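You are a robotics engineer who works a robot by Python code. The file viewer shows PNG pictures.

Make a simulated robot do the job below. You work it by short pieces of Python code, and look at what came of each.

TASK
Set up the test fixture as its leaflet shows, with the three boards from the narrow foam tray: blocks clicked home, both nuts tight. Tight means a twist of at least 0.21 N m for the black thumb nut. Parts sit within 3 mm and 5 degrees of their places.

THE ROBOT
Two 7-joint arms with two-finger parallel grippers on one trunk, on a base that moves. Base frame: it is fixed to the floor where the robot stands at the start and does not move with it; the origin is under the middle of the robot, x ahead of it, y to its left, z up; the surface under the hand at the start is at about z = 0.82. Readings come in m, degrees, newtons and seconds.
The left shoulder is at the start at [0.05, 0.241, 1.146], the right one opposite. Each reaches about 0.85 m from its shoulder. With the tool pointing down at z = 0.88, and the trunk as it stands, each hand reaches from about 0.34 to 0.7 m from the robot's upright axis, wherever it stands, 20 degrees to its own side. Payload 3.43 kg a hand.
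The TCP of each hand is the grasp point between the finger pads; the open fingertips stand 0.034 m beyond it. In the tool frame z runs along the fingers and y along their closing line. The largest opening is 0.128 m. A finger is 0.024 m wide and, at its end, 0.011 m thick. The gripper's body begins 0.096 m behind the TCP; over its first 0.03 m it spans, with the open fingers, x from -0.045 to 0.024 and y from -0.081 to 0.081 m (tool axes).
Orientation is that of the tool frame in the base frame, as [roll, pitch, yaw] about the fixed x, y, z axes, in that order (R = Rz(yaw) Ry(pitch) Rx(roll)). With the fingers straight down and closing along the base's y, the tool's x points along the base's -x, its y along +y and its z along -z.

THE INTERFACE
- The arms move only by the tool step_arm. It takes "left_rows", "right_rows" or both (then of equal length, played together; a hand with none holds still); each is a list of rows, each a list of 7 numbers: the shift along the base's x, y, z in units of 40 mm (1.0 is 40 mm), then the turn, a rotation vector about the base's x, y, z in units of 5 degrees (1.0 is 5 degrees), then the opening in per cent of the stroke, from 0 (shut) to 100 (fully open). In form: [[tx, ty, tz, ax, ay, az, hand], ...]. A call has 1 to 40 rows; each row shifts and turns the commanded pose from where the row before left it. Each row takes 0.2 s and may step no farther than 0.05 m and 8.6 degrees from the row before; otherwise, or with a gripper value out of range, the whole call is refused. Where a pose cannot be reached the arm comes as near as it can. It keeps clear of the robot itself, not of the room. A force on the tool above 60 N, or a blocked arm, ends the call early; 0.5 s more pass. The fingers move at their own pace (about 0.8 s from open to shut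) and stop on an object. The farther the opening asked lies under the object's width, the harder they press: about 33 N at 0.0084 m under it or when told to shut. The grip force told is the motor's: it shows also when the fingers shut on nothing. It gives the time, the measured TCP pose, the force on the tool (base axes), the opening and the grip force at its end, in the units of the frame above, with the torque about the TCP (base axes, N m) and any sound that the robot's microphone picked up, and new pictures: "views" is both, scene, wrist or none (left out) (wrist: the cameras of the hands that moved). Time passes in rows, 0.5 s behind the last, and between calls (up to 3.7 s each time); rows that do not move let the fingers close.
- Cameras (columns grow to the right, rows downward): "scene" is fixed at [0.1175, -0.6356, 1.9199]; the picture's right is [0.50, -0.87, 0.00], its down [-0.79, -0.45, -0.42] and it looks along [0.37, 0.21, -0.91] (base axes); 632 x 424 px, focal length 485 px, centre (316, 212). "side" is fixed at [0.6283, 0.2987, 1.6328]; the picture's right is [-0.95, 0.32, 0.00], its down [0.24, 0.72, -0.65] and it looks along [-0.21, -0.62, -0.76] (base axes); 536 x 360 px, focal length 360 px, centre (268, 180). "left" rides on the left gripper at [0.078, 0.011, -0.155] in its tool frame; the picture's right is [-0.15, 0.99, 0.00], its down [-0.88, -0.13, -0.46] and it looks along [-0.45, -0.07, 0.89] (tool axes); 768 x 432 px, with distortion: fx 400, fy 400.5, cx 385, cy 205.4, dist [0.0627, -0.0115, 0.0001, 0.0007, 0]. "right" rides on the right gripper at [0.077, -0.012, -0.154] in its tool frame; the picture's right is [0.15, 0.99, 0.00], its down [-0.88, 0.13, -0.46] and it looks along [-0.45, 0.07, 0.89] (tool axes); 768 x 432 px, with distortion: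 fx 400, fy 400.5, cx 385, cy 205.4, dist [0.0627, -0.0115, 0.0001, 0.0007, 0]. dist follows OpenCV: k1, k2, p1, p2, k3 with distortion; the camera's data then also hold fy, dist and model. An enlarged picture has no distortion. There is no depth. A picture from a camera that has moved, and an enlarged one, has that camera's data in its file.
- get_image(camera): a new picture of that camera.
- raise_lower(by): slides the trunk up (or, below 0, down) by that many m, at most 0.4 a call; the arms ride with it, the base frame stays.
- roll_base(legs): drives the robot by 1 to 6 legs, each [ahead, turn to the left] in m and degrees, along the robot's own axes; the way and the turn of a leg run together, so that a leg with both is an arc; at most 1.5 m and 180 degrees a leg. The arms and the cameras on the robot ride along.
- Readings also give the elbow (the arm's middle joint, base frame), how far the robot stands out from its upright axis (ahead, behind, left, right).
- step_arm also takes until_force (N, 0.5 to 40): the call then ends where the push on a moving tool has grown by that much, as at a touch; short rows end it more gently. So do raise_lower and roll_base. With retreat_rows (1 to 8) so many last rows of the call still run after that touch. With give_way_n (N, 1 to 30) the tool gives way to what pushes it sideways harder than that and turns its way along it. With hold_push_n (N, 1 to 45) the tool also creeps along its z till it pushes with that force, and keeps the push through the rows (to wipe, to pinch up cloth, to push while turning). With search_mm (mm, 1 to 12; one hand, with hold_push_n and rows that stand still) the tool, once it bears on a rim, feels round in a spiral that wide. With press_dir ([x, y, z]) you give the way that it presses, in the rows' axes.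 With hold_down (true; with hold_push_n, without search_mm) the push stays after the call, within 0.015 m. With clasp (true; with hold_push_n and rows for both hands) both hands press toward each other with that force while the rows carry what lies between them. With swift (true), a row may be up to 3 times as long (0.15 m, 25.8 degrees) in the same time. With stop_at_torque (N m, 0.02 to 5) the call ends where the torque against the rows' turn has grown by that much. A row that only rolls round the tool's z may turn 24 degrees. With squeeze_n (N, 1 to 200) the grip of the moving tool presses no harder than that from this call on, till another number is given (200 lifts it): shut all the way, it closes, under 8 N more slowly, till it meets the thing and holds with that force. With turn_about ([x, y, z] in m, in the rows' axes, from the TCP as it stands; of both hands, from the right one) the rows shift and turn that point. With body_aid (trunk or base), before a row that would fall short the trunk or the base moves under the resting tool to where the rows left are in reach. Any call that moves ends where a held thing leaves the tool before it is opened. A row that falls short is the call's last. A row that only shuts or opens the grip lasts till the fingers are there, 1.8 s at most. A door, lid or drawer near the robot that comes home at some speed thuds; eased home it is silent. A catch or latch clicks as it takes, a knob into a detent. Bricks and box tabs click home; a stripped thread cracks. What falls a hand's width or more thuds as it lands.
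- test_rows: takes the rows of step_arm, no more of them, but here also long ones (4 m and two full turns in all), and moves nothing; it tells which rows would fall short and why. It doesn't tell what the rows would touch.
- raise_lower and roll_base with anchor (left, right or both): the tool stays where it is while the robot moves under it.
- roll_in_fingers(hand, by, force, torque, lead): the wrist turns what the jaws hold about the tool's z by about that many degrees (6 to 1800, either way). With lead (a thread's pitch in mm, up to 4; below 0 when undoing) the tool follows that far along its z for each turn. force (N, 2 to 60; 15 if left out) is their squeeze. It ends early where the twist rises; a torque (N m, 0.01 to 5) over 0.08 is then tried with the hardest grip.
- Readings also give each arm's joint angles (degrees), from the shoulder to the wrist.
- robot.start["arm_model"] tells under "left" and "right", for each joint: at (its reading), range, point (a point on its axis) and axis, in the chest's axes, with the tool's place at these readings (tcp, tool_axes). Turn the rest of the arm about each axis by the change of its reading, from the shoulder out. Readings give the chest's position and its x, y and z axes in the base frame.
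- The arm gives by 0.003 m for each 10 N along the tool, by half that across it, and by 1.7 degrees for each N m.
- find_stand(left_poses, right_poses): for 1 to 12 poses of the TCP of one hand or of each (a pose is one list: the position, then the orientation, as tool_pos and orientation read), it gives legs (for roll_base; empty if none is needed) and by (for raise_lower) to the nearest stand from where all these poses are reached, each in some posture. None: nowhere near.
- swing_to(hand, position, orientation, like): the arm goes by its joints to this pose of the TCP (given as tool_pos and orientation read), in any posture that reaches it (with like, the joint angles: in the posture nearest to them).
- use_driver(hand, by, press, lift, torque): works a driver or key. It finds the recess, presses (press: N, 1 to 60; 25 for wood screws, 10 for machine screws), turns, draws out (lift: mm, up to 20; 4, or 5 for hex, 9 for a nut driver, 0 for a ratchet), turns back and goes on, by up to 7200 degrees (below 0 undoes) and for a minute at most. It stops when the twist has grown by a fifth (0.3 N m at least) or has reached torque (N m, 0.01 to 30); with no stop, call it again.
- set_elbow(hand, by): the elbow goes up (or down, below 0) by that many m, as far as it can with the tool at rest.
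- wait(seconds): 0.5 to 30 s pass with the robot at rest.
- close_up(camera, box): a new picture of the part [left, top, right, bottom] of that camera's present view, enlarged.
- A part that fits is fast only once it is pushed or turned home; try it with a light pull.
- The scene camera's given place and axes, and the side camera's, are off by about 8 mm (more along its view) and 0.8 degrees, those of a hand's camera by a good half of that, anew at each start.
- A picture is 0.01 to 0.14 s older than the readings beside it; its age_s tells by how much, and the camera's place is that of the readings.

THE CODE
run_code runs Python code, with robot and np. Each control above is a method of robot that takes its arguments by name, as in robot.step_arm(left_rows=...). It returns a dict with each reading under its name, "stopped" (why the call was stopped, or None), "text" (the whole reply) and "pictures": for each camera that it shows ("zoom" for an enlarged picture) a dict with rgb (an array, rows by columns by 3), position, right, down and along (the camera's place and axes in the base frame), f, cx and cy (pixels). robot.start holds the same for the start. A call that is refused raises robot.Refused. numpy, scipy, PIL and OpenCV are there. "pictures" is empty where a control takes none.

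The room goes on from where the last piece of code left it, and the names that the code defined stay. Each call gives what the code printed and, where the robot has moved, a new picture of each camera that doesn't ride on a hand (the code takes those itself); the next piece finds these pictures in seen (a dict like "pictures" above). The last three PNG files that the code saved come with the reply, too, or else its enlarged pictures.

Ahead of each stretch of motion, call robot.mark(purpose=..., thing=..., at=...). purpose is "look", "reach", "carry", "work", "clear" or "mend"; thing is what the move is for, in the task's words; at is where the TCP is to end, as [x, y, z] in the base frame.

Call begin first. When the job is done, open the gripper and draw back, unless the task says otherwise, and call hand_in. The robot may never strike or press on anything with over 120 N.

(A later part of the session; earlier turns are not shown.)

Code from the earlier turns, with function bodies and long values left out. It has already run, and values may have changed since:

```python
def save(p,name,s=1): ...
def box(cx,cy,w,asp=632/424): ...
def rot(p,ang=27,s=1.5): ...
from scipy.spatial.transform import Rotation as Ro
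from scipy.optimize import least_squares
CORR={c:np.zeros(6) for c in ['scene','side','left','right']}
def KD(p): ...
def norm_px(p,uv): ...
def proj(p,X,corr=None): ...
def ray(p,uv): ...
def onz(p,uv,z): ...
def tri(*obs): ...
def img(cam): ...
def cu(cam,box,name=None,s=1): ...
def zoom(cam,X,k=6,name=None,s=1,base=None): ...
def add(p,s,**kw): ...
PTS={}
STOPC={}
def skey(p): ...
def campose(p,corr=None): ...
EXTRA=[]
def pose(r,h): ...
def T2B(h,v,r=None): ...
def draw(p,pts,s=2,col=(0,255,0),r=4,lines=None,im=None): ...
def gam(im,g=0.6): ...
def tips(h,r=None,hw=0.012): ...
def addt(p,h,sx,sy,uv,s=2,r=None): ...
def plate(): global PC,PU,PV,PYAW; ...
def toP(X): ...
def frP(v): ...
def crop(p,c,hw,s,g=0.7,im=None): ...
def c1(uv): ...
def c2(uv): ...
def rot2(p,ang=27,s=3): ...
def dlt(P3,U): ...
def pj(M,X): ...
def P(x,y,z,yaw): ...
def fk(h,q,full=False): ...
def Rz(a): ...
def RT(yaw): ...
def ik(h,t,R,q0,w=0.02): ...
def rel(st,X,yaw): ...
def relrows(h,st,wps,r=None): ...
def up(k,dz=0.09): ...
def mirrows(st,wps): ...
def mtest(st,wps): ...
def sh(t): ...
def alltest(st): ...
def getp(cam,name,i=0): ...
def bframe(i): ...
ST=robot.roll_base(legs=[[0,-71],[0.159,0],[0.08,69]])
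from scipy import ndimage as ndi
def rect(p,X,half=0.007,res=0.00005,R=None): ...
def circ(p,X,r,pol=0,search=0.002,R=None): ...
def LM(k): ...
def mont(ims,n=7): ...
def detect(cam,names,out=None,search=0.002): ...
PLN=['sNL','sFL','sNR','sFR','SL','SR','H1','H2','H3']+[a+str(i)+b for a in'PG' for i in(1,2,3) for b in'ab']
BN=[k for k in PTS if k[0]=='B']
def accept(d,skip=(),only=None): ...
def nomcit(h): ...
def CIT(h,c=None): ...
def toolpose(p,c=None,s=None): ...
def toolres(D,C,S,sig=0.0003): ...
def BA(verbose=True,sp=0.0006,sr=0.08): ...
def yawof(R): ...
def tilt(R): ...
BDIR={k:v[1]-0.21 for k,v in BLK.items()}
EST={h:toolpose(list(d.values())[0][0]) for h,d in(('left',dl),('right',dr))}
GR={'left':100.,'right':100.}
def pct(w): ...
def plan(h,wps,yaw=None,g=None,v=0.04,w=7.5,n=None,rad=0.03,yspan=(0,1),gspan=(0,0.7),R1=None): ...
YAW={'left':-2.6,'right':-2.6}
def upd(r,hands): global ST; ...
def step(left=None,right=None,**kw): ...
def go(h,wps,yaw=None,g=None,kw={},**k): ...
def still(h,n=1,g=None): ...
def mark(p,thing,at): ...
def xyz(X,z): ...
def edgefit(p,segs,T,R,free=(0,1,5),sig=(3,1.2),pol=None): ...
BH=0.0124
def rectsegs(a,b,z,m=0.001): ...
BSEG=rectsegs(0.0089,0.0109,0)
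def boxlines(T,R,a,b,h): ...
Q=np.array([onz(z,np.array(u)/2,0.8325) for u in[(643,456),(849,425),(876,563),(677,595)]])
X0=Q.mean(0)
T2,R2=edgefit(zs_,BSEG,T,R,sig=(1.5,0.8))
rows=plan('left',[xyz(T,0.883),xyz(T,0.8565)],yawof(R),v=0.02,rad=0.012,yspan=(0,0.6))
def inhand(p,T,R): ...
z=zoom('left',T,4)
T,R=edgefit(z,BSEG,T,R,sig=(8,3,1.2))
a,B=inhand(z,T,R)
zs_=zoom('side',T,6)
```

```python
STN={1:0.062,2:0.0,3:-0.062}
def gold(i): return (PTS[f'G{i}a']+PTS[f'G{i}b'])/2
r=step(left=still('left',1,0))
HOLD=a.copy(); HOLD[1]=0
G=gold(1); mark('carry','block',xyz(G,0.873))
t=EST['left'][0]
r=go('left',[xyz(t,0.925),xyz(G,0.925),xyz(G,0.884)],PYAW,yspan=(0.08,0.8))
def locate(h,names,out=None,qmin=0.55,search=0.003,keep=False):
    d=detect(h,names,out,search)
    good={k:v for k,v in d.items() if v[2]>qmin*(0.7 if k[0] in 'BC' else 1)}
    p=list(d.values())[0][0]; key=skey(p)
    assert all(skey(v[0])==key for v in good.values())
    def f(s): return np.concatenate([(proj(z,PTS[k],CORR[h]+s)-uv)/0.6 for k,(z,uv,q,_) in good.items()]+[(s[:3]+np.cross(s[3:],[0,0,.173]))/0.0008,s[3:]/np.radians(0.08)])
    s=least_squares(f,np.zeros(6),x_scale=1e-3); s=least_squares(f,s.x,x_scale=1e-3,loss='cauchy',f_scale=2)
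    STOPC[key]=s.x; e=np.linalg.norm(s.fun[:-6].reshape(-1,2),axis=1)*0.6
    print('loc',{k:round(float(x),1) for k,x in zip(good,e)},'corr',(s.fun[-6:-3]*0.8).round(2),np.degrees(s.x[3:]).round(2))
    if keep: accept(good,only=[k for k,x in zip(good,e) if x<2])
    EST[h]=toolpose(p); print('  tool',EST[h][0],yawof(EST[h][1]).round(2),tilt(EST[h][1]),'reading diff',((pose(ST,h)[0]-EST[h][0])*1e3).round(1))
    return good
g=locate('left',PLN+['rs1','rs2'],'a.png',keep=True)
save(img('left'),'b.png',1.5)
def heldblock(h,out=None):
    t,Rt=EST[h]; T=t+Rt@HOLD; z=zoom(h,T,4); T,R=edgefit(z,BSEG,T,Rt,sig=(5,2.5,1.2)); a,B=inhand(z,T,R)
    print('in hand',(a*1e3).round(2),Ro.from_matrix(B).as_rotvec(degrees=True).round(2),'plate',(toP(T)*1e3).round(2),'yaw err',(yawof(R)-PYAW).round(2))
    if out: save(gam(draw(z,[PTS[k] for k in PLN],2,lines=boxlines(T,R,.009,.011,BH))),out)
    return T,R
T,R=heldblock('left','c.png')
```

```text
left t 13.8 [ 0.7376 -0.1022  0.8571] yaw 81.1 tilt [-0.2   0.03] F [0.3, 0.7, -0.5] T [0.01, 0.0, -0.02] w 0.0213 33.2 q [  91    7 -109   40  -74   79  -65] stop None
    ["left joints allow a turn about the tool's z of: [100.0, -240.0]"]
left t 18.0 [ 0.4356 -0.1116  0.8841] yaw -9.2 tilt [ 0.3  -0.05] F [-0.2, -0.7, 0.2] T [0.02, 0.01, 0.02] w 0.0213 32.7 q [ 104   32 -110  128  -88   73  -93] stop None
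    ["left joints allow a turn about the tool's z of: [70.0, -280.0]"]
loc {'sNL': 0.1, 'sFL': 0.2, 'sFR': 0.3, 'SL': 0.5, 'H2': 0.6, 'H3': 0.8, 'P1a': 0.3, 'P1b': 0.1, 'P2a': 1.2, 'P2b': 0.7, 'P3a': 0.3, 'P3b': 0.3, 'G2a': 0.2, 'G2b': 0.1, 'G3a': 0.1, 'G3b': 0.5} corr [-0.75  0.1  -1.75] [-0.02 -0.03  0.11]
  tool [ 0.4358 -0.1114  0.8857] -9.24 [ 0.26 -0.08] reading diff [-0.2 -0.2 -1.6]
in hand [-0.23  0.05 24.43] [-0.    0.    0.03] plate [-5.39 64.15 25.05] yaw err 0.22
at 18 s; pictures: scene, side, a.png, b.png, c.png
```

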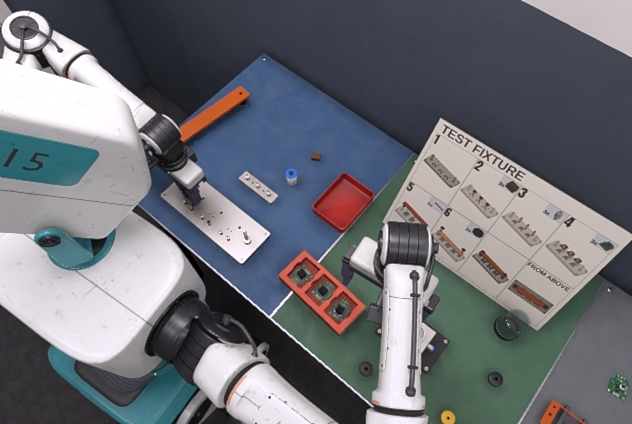

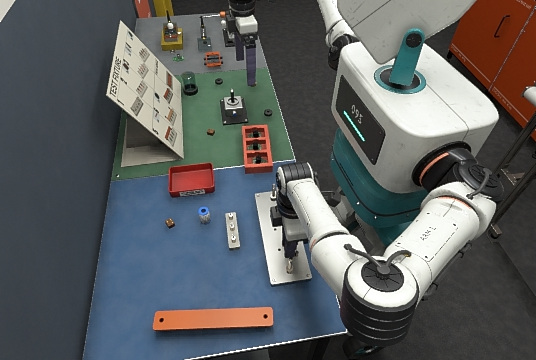

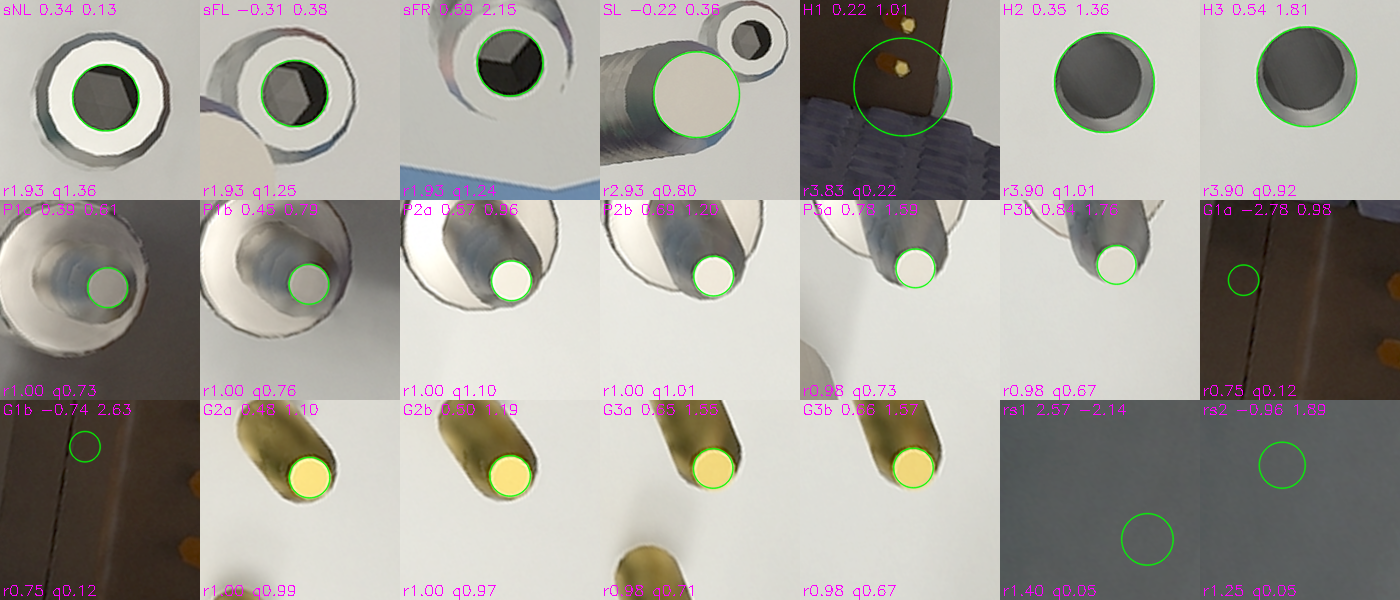

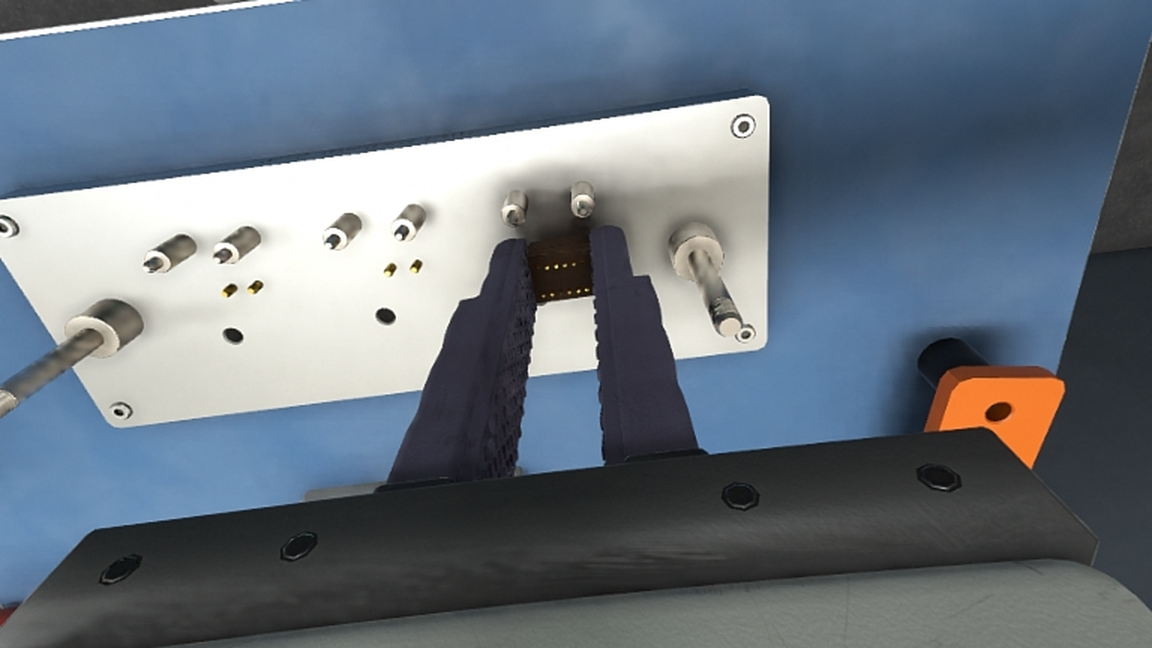

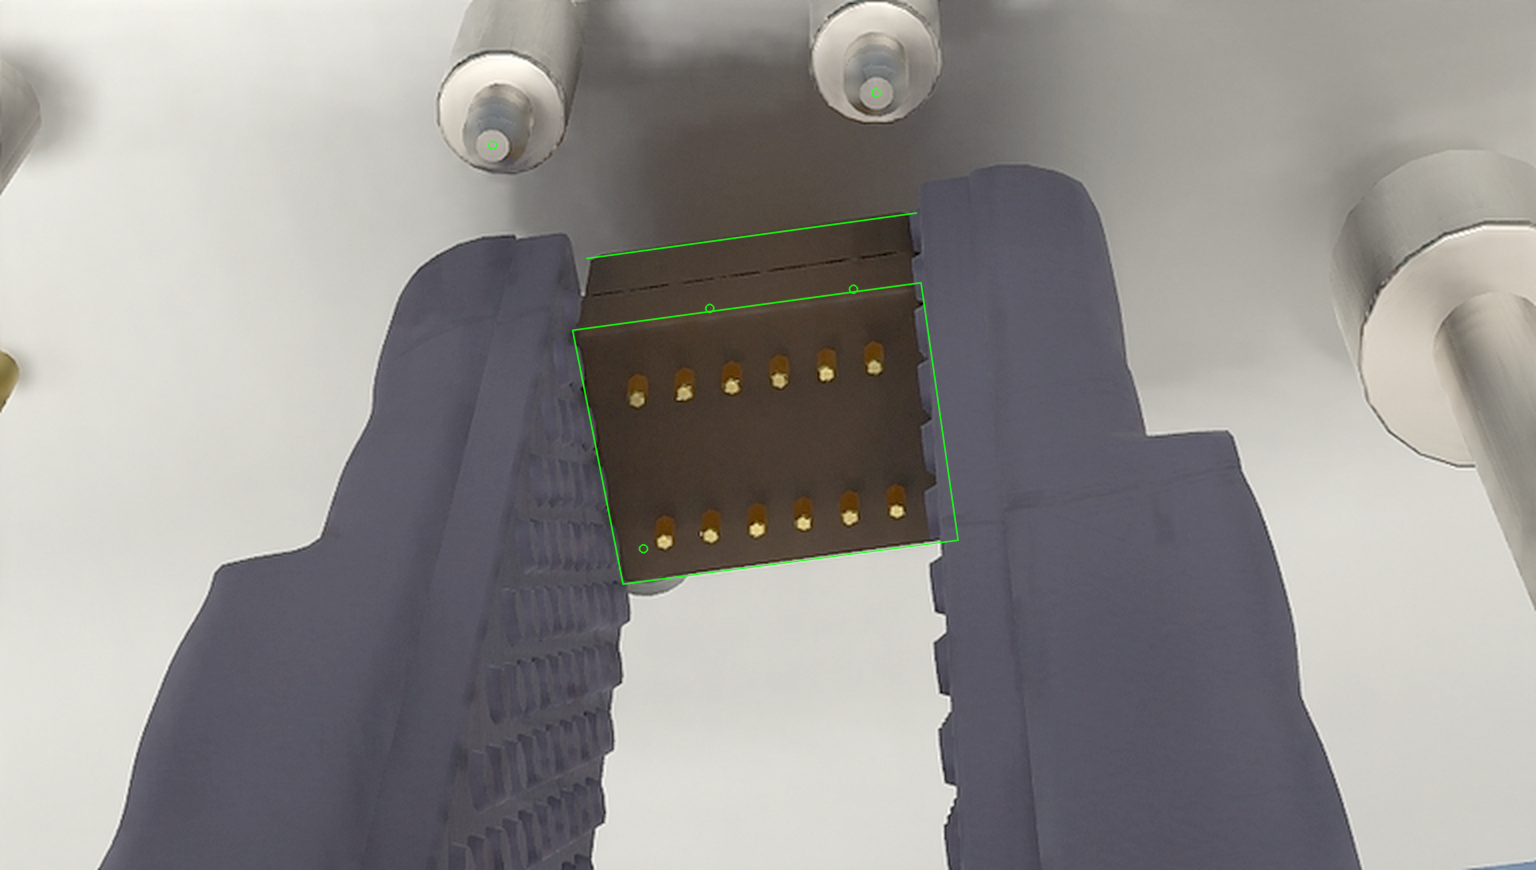

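```python
EXTRA[:]=[toolres,lambda D,C,S:[(np.linalg.norm(D[a]-D[b])-L)/0.00005 for a,b,L in(('sNL','sNR',.262),('sFL','sFR',.262),('SL','SR',.224))]]
BA()
def pogo(z,T,R,hp=0.0022):
    M=np.array([(sx*0.005,(j-2.5)*0.003,-hp) for sx in(1,-1) for j in range(6)]); uv=proj(z,T+M@R.T); I=z['rgb'].astype(float); G=I[...,1]; out=[]
    for u,v in uv:
        for it in range(3):
            x0,y0=int(u)-7,int(v)-7; w=G[y0:y0+15,x0:x0+15]; bg=np.median(w); th=bg+(w.max()-bg)*0.35; m=np.clip((w-th)/((w.max()-bg)*0.15),0,1)
            cy,cx=ndi.center_of_mass(m); u,v=x0+cx+.5,y0+cy+.5
        out.append((u,v))
    out=np.array(out)
    def PR(x): return T+R@x[:3]*1e-3,R@Rz(x[3])
    def f(x): t,Rr=PR(x); return (proj(z,t+M@Rr.T)-out).ravel()
    s=least_squares(f,np.zeros(4),diff_step=None); return PR(s.x)+(np.sqrt((s.fun**2).mean()),out)
EST['left']=toolpose(img('left')); T,R=heldblock('left')
z=zoom('left',T,6); T2,R2,e,uv=pogo(z,T,R); a,B=inhand(z,T2,R2); print(a*1e3,e,toP(T2)*1e3)
Q=np.array([onz(z,u,T[2]+0.0022) for u in uv]); print(((Q-T)@R*1e3).round(2)[:,:2].T)
zs_=zoom('scene',T,6); im=draw(zs_,[PTS['G1a'],PTS['G1b']],6,lines=boxlines(T,R,.009,.011,BH)); save(crop(zs_,(316,212),70,6,im=im),'a.png')
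```

```text
rms px 0.195 nfev 9
scene [ 7.93  8.48 13.49] [ 0.555 -0.168 -0.578] sd [1.04 0.97 0.71] [0.049 0.056 0.052]
side [ -4.99  -0.89 -10.23] [ 0.16   0.276 -0.129] sd [1.01 0.66 0.62] [0.031 0.06  0.054]
left [ 4.51 -0.95 -9.94] [-0.194  0.159 -0.011] sd [0.26 0.38 0.53] [0.07  0.055 0.06 ]
right [ -2.17  -2.23 -11.47] [-0.086 -0.039  0.183] sd [0.28 0.39 0.5 ] [0.076 0.062 0.062]
 stop left [0.227  0.01   1.2706] [0.15 0.5  0.68] [-0.03 -0.   -0.01]
 stop left [ 0.3398 -0.1982  1.2707] [ 0.55 -0.41  0.31] [ 0.02  0.02 -0.08]
 stop left [ 0.361  -0.0869  1.0378] [-0.4   0.02 -1.18] [-0.01 -0.02  0.08]
 stop right [ 0.215  -0.4274  1.2244] [ 0.28 -0.79  0.25] [ 0.    0.01 -0.01]
 stop right [ 0.3059 -0.6332  1.2232] [-0.51  0.6  -0.31] [-0.01 -0.02 -0.  ]
FING [0.0117 0.0008 0.    ] plate [ 0.4311 -0.1754  0.8357] -9.48
in hand [-0.27  0.02 24.43] [ 0.    0.   -0.02] plate [-5.32 64.19 25.  ] yaw err 0.29
[-0.4653 -0.0078 24.1952] 0.20242709965524902 [-5.1235 64.1611 25.2342]
[[ 4.72  4.71  4.72  4.72  4.77  4.73 -5.34 -5.33 -5.32 -5.33 -5.33 -5.35]
 [-7.53 -4.55 -1.54  1.45  4.45  7.42 -7.55 -4.57 -1.57  1.46  4.44  7.45]]
at 18 s; pictures: a.png
```

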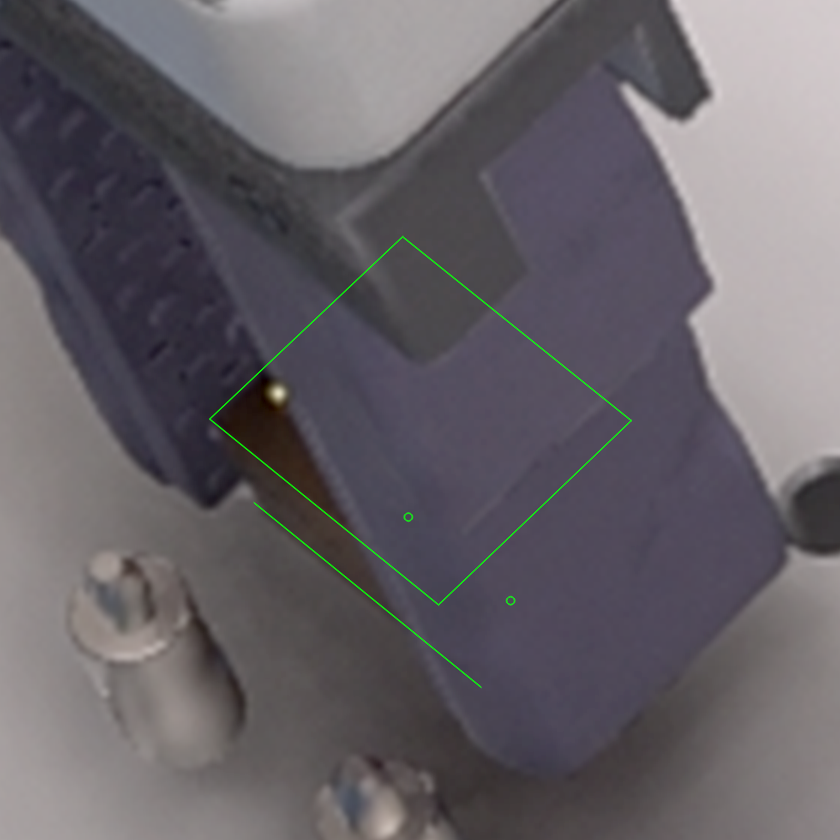

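```python
HOLD=np.array([-0.00015,0,0.0247])
def aim(h,hold,X,yaw,**k):
    return plan(h,[np.array(X)-RT(yaw)@hold],yaw,**k)
r=step(left=aim('left',HOLD,xyz(gold(1),PC[2]+0.0071+BH),PYAW,n=2))
g=locate('left',PLN); T,R=heldblock('left','a.png')
```

```text
left t 18.6 [ 0.4335 -0.1095  0.879 ] yaw -9.8 tilt [ 0.28 -0.15] F [0.2, 0.2, 0.2] T [0.01, 0.0, -0.01] w 0.0213 33.3 q [ 104   32 -111  128  -89   72  -93] stop None
    ["left joints allow a turn about the tool's z of: [70.0, -260.0]"]
loc {'sNL': 0.1, 'sFL': 0.1, 'sFR': 0.1, 'SL': 0.3, 'H2': 0.2, 'H3': 0.3, 'P1a': 0.3, 'P2a': 0.3, 'P2b': 0.2, 'P3a': 0.1, 'P3b': 0.0, 'G2a': 0.0, 'G2b': 0.1, 'G3a': 0.1, 'G3b': 0.1} corr [ 0.15  0.19 -0.1 ] [-0.   -0.03 -0.  ]
  tool [ 0.4343 -0.1097  0.8797] -9.68 [ 0.26 -0.08] reading diff [-0.8  0.2 -0.7]
in hand [-0.39  0.   24.7 ] [ 0.  -0.   0.1] plate [-7.18 65.23 19.37] yaw err -0.3
at 19 s; pictures: scene, side, a.png
```

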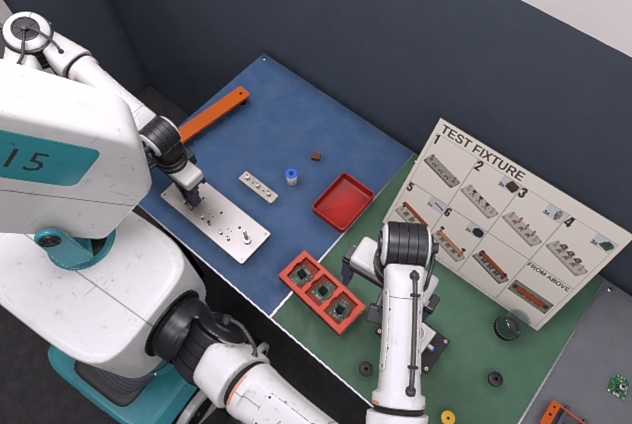

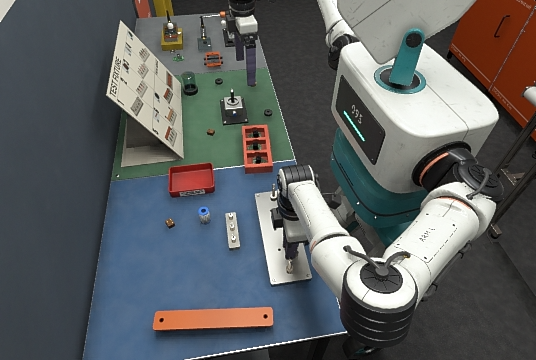

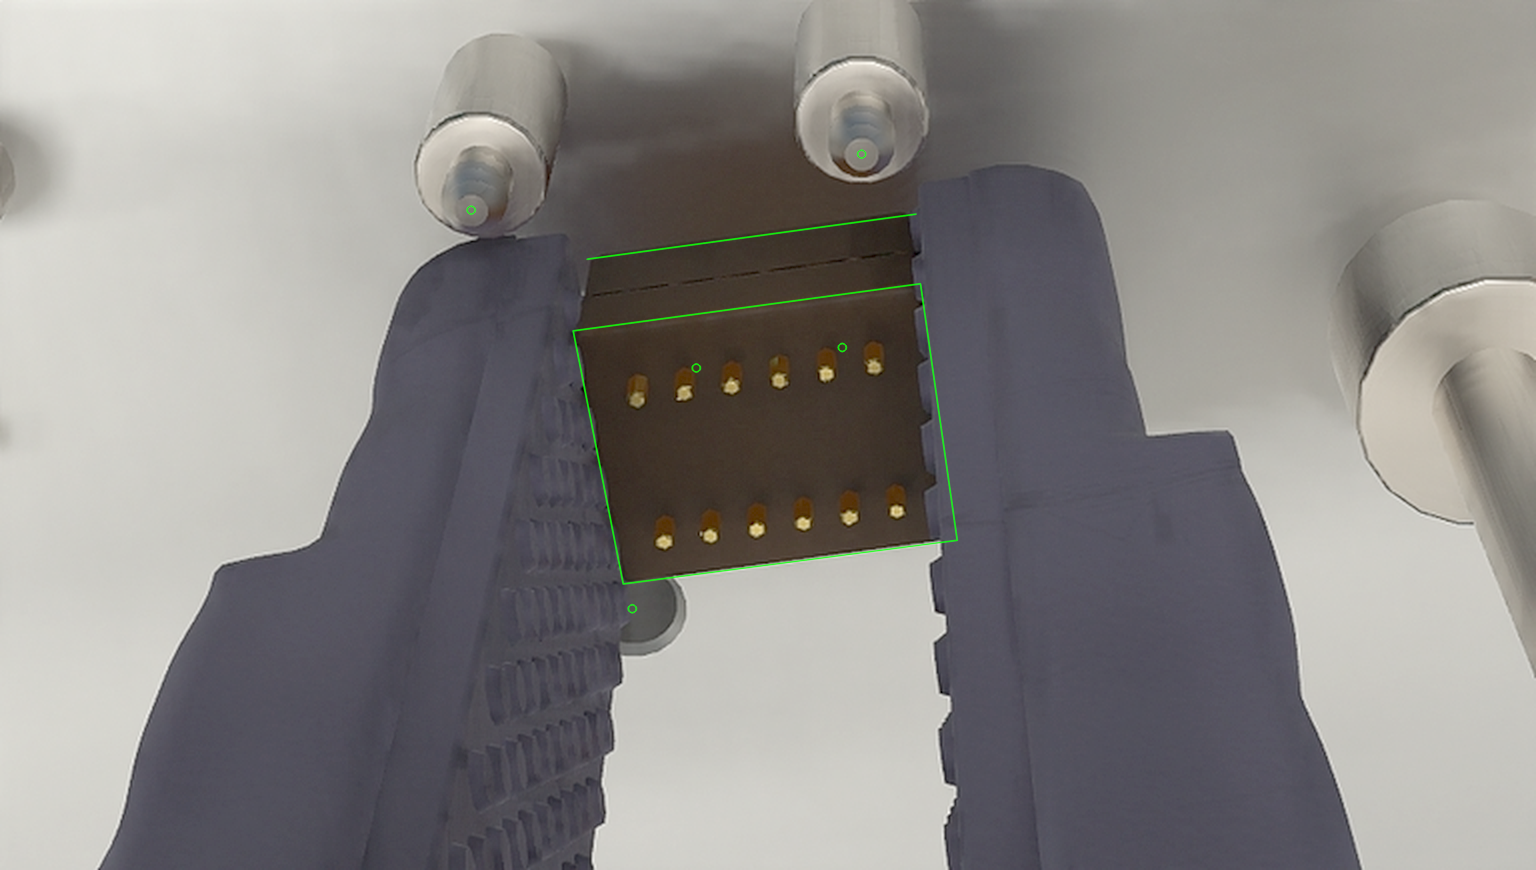

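```python
mark('work','block',xyz(gold(1),0.873))
def down(h,d,n,lat=(0,0),nl=1,g=None): return [[(lat[0]/nl/0.04 if i<nl else 0),(lat[1]/nl/0.04 if i<nl else 0),-d/n/0.04,0,0,0,GR[h] if g is None else g] for i in range(n)]
r=step(left=down('left',0.013,8),until_force=18)
g=locate('left',PLN); T,R=heldblock('left','a.png')
```

```text
left t 20.4 [ 0.4347 -0.1098  0.872 ] yaw -9.8 tilt [ 0.2  -0.03] F [-0.2, 1.8, 15.9] T [0.14, 0.17, 0.01] w 0.0213 32.8 q [ 103   32 -111  128  -90   72  -93] stop None
    ["left joints allow a turn about the tool's z of: [80.0, -260.0]", 'heard: snap']
loc {'sNL': 0.5, 'sFL': 0.4, 'sFR': 0.1, 'SL': 1.1, 'H2': 0.2, 'H3': 0.8, 'P1a': 0.5, 'P2a': 0.4, 'P2b': 0.1, 'P3a': 0.2, 'P3b': 0.2, 'G2a': 0.1, 'G2b': 0.0, 'G3a': 0.2, 'G3b': 0.1} corr [ 0.06 -0.53  1.16] [-0.   -0.09  0.03]
  tool [ 0.4346 -0.1101  0.8728] -9.71 [0.24 0.03] reading diff [ 0.1  0.3 -0.8]
in hand [-0.4  -0.03 24.7 ] [-0.   -0.   -0.04] plate [-6.82 64.94 12.45] yaw err -0.18
at 20 s; pictures: scene, side, a.png
```

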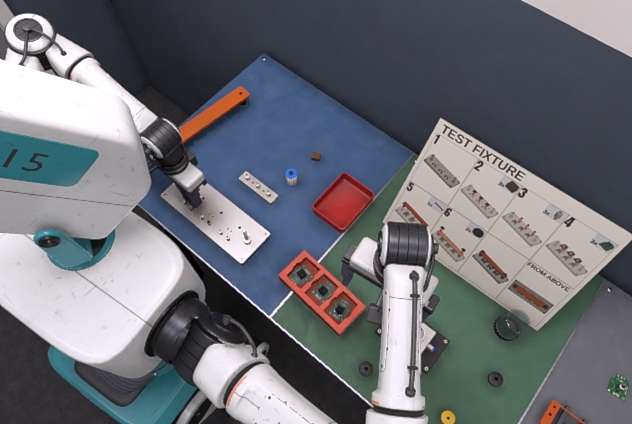

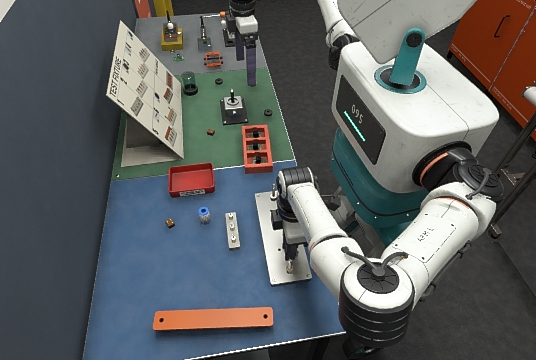

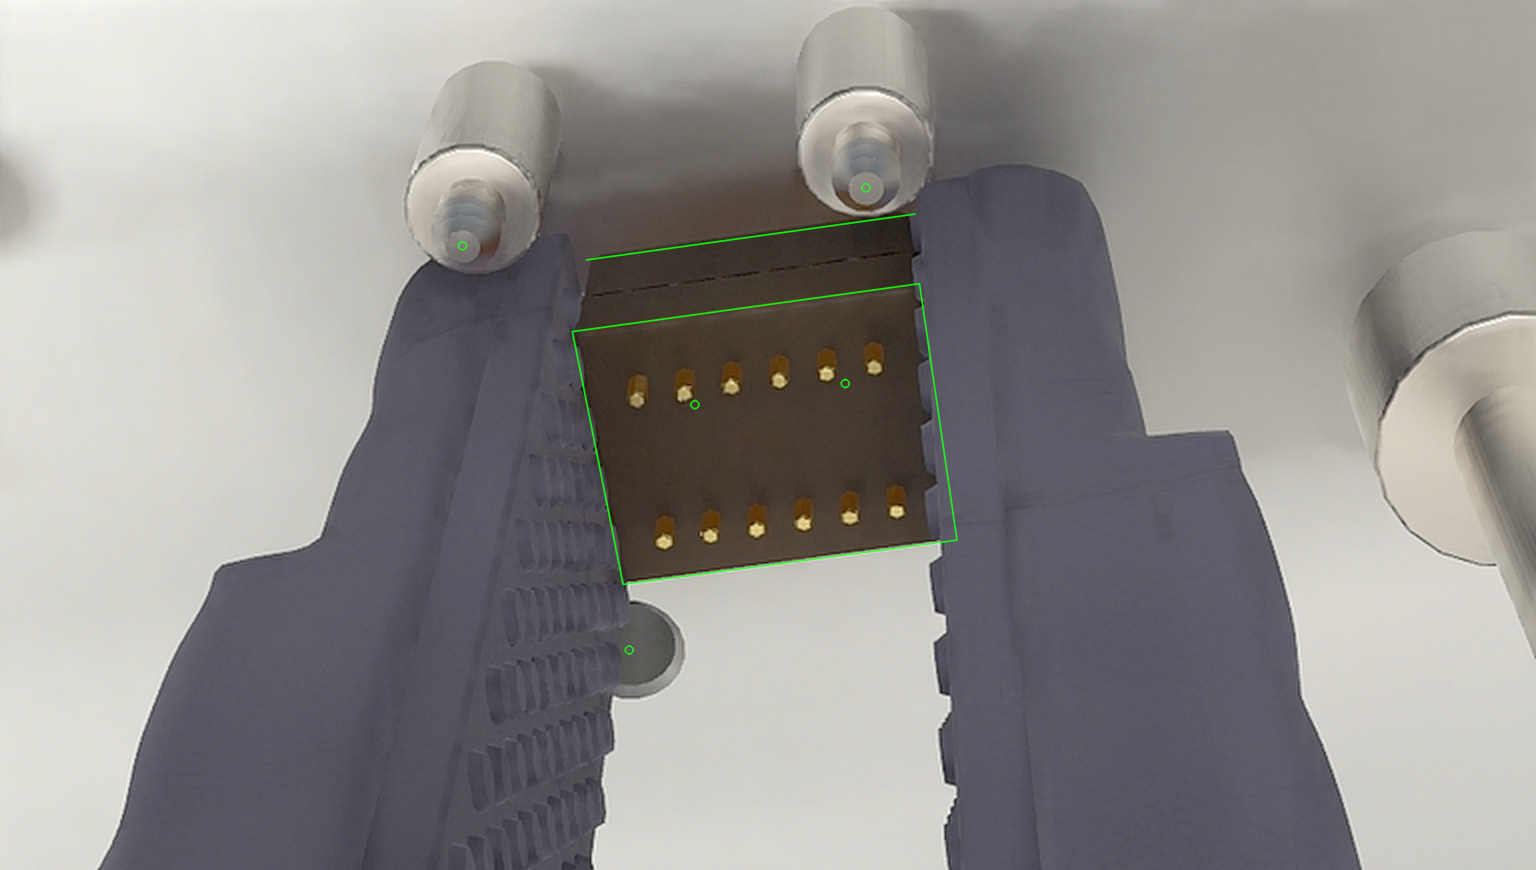

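```python
r=step(left=down('left',-0.0012,1))
F=r['left_force'][2]
if F>5:
    r=step(left=down('left',-(F*0.00036+0.001),2)+still('left',2))
g=locate('left',PLN); T,R=heldblock('left')
```

```text
left t 20.7 [ 0.4347 -0.1098  0.872 ] yaw -9.7 tilt [ 0.2  -0.03] F [0.5, 2.3, 15.9] T [0.11, 0.15, 0.02] w 0.0213 33.7 q [ 103   32 -111  128  -90   72  -93] stop None
    ["left joints allow a turn about the tool's z of: [80.0, -260.0]"]
left t 21.6 [ 0.4348 -0.1098  0.872 ] yaw -9.6 tilt [ 0.1  -0.02] F [-0.3, -0.5, -3.2] T [-0.02, -0.02, 0.03] w 0.0213 32.6 q [ 103   32 -111  128  -90   72  -93] stop None
    ["left joints allow a turn about the tool's z of: [70.0, -260.0]"]
loc {'sNL': 0.3, 'sFL': 0.4, 'sFR': 0.1, 'SL': 0.9, 'H2': 0.0, 'H3': 0.5, 'P1a': 0.4, 'P2a': 0.4, 'P2b': 0.1, 'P3a': 0.1, 'P3b': 0.1, 'G2a': 0.1, 'G2b': 0.1, 'G3a': 0.1, 'G3b': 0.1} corr [-0.04 -0.2   0.09] [ 0.06 -0.05  0.02]
  tool [ 0.4346 -0.11    0.8729] -9.67 [ 0.1  -0.01] reading diff [ 0.2  0.2 -0.9]
in hand [-0.42 -0.01 24.7 ] [0.   0.   0.05] plate [-6.8  64.99 12.47] yaw err -0.24
at 22 s; pictures: scene, side, 309_zoom.png, 310_zoom.png, 312_zoom.png
```

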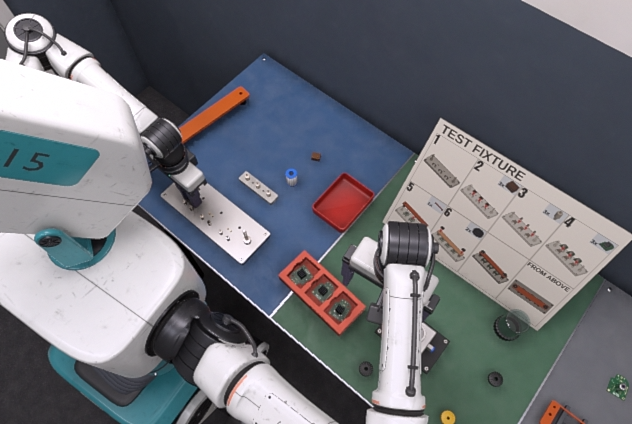

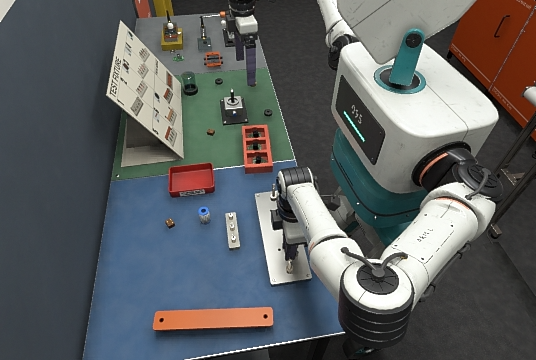

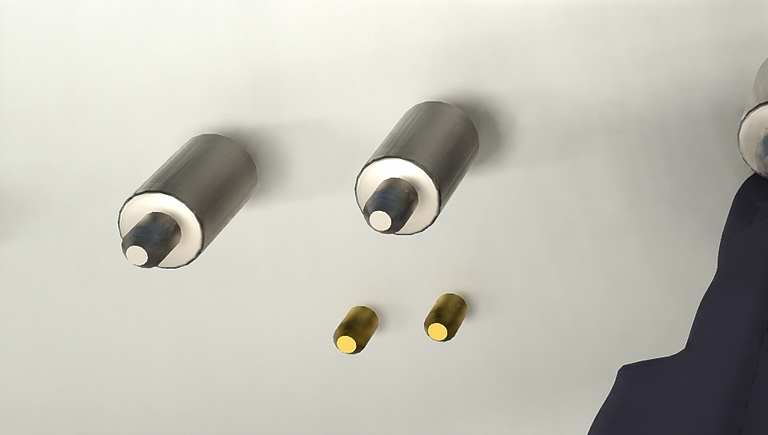

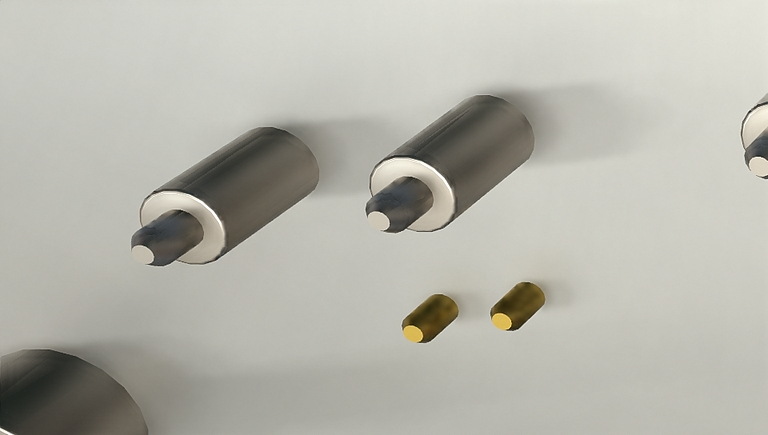

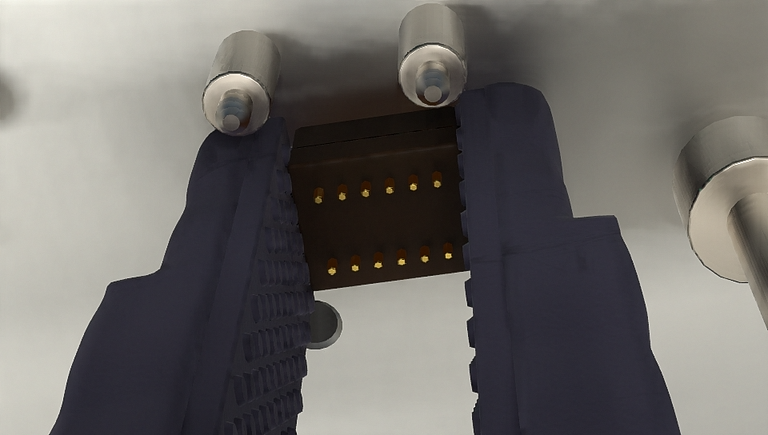

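```python
BARC=(PTS['barN']+PTS['barF'])/2; d=PTS['barF']-PTS['barN']; BARY=np.degrees(np.arctan2(d[1],d[0]))
park=xyz(BARC+[0,0.03,0],0.985); mark('clear','block',park)
t=EST['left'][0]
r=step(left=still('left',1,pct(0.029)))
r=go('left',[xyz(t,0.975),park],BARY,pct(0.06),gspan=(0.4,0.9),yspan=(0.3,1))
q0=np.array(ST['right_joint angles']); CH=np.array(ST['chest position']); CA=np.array(ST['chest axes']).T
tg=xyz(PTS['KC'],0.95); q1,e,m=ik('right',CA.T@(tg-CH),CA.T@RT(BDIR['C']-90),[85,70,-90,95,90,-85,-30],w=0.001); print(q1,e,m)
for s in np.linspace(0,1,6):
    a,b,pp=fk('right',q0+(q1-q0)*s,1); print(CH+CA@a,tilt(CA@b),CH+CA@pp[3])
z=zoom('scene',gold(1),6,'a.png',2)
```

```text
left t 22.4 [ 0.4345 -0.1097  0.8734] yaw -9.6 tilt [ 0.2  -0.03] F [-0.3, 0.2, 1.1] T [0.01, 0.0, 0.02] w 0.0293 0.1 q [ 103   32 -111  128  -90   72  -93] stop None
    ["left joints allow a turn about the tool's z of: [70.0, -260.0]"]
left t 25.0 [0.6511 0.0282 0.986 ] yaw -16.5 tilt [-0.41  0.02] F [0.5, 0.2, 0.9] T [0.02, 0.02, -0.01] w 0.0595 0.0 q [ 108   41 -104   83  -76   90 -154] stop None
    ["left joints allow a turn about the tool's z of: [20.0, -330.0]"]
[ 90.3559  74.7261 -83.026  102.0853  91.6364 -97.134  -29.0408] 2.6234622164929234e-08 17.866015242576836
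[ 0.3838 -0.6252  1.0684] [0.08 0.06] [ 0.1114 -0.7343  1.237 ]
[ 0.4014 -0.6408  1.0392] [1.59 4.87] [ 0.1162 -0.7443  1.198 ]
[ 0.4252 -0.6443  1.008 ] [1.95 7.91] [ 0.1354 -0.7496  1.1658]
[ 0.4538 -0.6393  0.9802] [1.37 8.47] [ 0.1654 -0.7503  1.1451]
[ 0.4847 -0.6323  0.9597] [0.46 5.94] [ 0.2012 -0.7464  1.1389]
[ 0.5158 -0.6311  0.95  ] [0. 0.] [ 0.2373 -0.7381  1.1482]
at 25 s; pictures: scene, side, a.png
```

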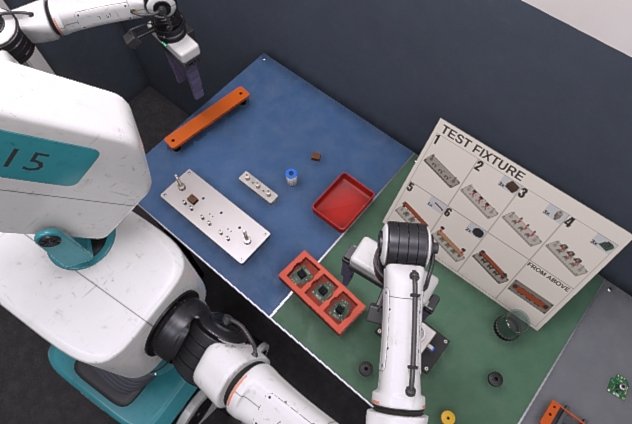

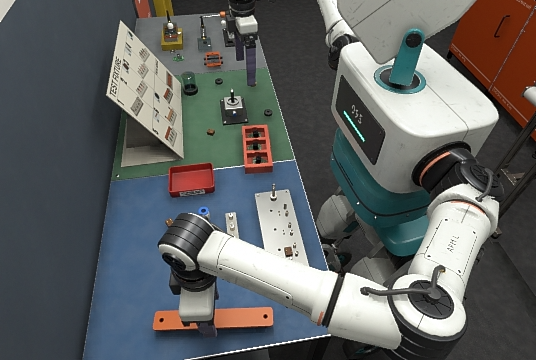

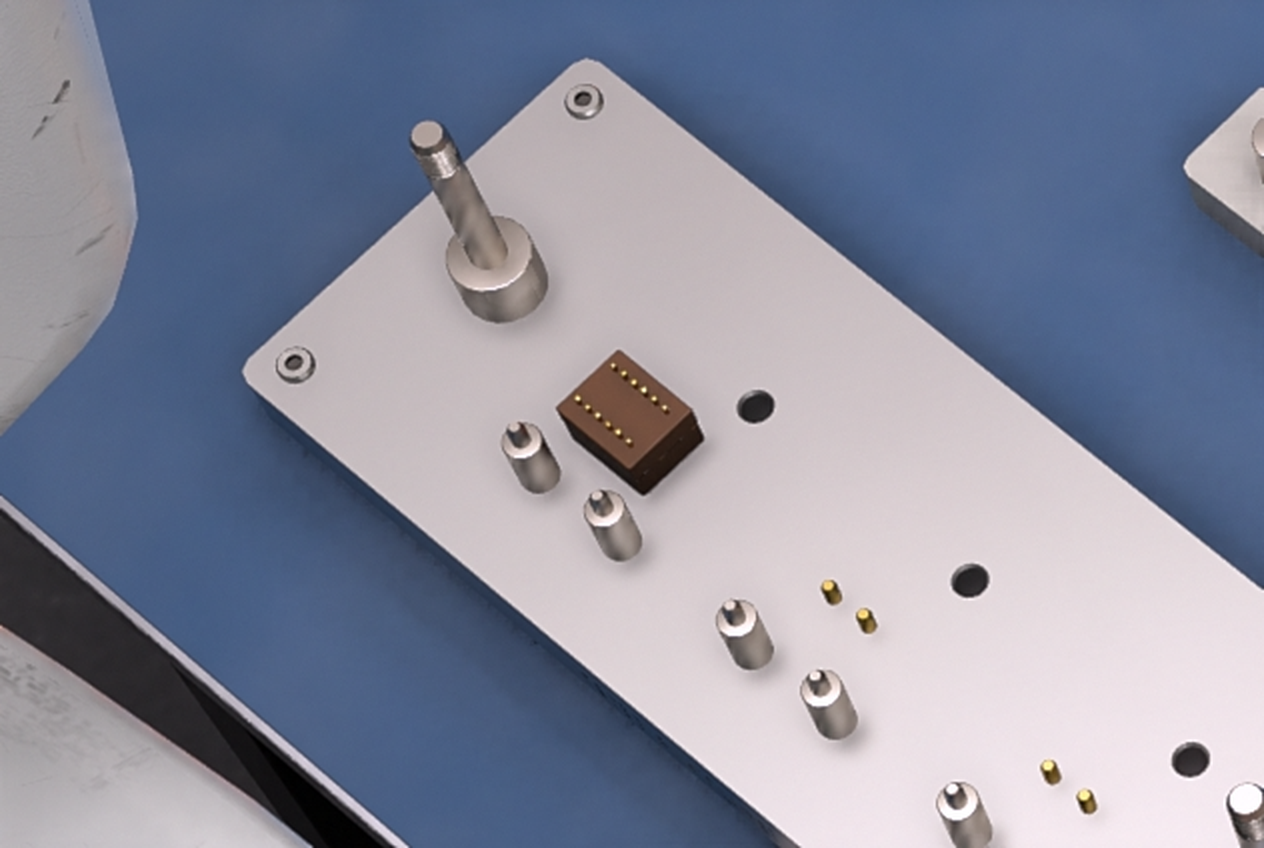

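```python
tg=xyz(PTS['KC'],0.965); yC=BDIR['C']-90
q1,e,m=ik('right',CA.T@(tg-CH),CA.T@RT(yC),[110,70,-105,100,95,-88,-30],w=0.001); print(q1,e,m)
print(min((CH+CA@fk('right',q0+(q1-q0)*s)[0])[2] for s in np.linspace(0,1,11)),[ (CH+CA@fk('right',q0+(q1-q0)*s)[0]) for s in(0.3,0.5,0.7)])
mark('reach','block',xyz(PTS['KC'],0.8565))
r=robot.swing_to(hand='right',position=[float(x) for x in tg],orientation=[180,0,float(yC-180)],like=[float(x) for x in q1]); YAW['right']=yC; upd(r,['right'])
g=locate('right',BN+['vNR','vNL','vFL','vFR','N1'],'a.png',keep=True)
z=zoom('right',PTS['KC'],5); T,R=edgefit(z,BSEG,PTS['KC'],RT(yC),sig=(5,2.5,1.2)); print(T,PTS['KC'],yawof(R))
save(gam(draw(z,[],1,lines=boxlines(T,R,.009,.011,BH))),'b.png')
```

```text
[ 113.8956   73.8065 -108.4205  101.6407   97.3009  -93.1943  -29.5324] 2.1802261480975423e-08 21.80565628968276
0.9624880933488777 [array([ 0.4125, -0.6363,  1.0195]), array([ 0.4418, -0.6272,  0.99  ]), array([ 0.4734, -0.6174,  0.9699])]
right t 28.3 [ 0.5158 -0.6307  0.965 ] yaw 53.7 tilt [ 0.02 -0.14] F [-0.5, 0.1, 0.3] T [-0.02, 0.03, 0.01] w 0.1279 0.0 q [ 110   74 -104  102   96  -94  -29] stop None
loc {'B2T': 0.3, 'B3H': 0.2, 'B3L': 0.4, 'B3R': 0.5, 'B3T': 1.0, 'vFL': 0.2} corr [-1.46  0.45  0.07] [-0.02 -0.01 -0.07]
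  tool [ 0.5164 -0.6311  0.9653] 53.74 [ 0.01 -0.12] reading diff [-0.6  0.4 -0.3]
[ 0.5156 -0.6307  0.832 ] [ 0.5158 -0.6311  0.832 ] 53.83099241942297
at 28 s; pictures: scene, side, a.png, b.png
```

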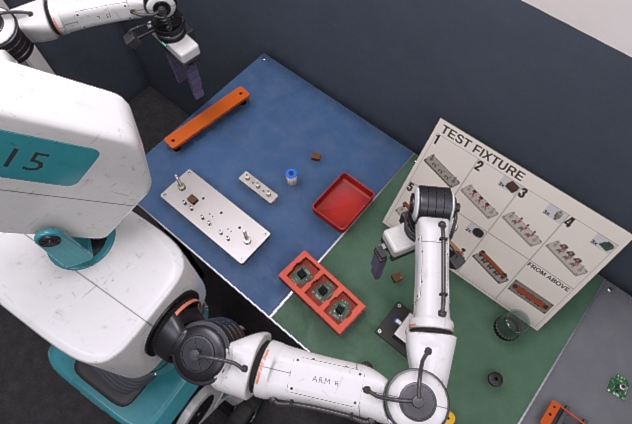

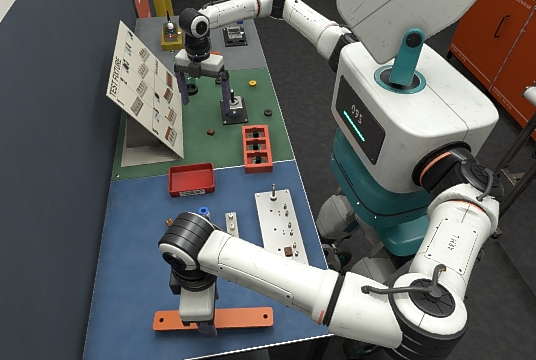

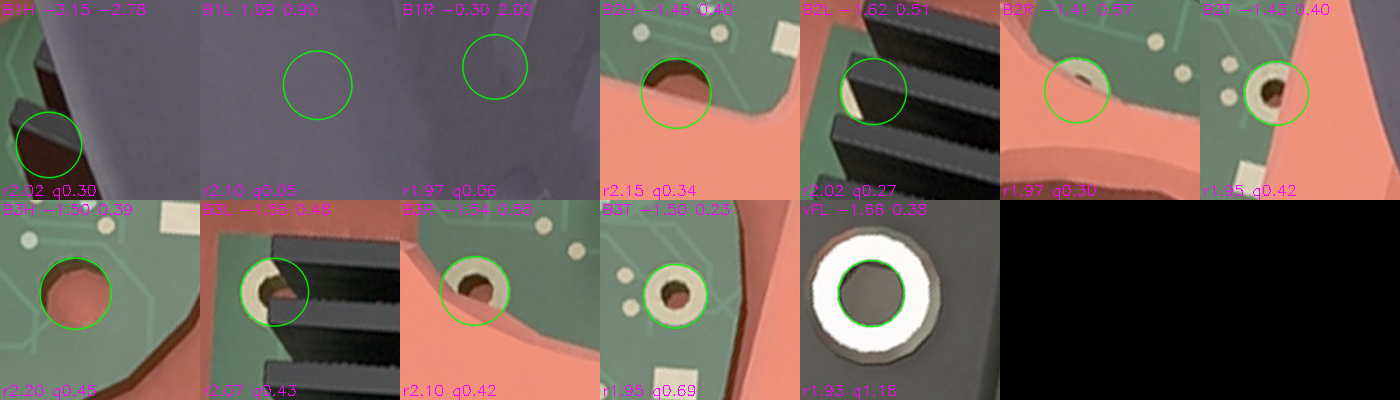

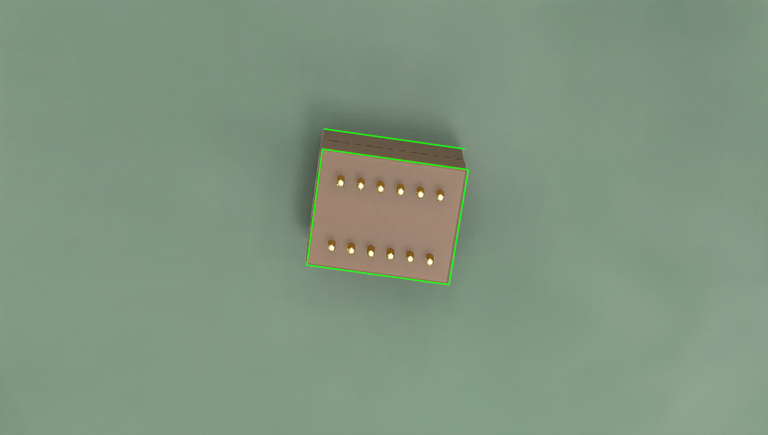

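```python
def pickview(h,T,R,out='a.png'):
    z=zoom(h,T,4); T,R=edgefit(z,BSEG,T,R,sig=(8,3,1.2)); a,B=inhand(z,T,R); print('block',T,'in hand',a*1e3,Ro.from_matrix(B).as_rotvec(degrees=True))
    save(gam(draw(z,[],1,lines=boxlines(T,R,.009,.011,BH))),out); return a
r=go('right',[xyz(T,0.8562)],yawof(R),pct(0.034),v=0.02,gspan=(0,0.4))
a=pickview('right',T,R)
```

```text
right t 30.1 [ 0.5153 -0.6307  0.8544] yaw 53.7 tilt [-0.06 -0.08] F [0.3, 0.2, 0.3] T [0.03, 0.01, -0.01] w 0.0335 0.1 q [  97   74 -108  102   89  -78  -28] stop None
    ["right joints allow a turn about the tool's z of: [200.0, -140.0]"]
block [ 0.5154 -0.6307  0.832 ] in hand [ 0.3368 -0.3344 23.0052] [ 0.0518 -0.1165 -0.047 ]
at 30 s; pictures: scene, side, a.png
```

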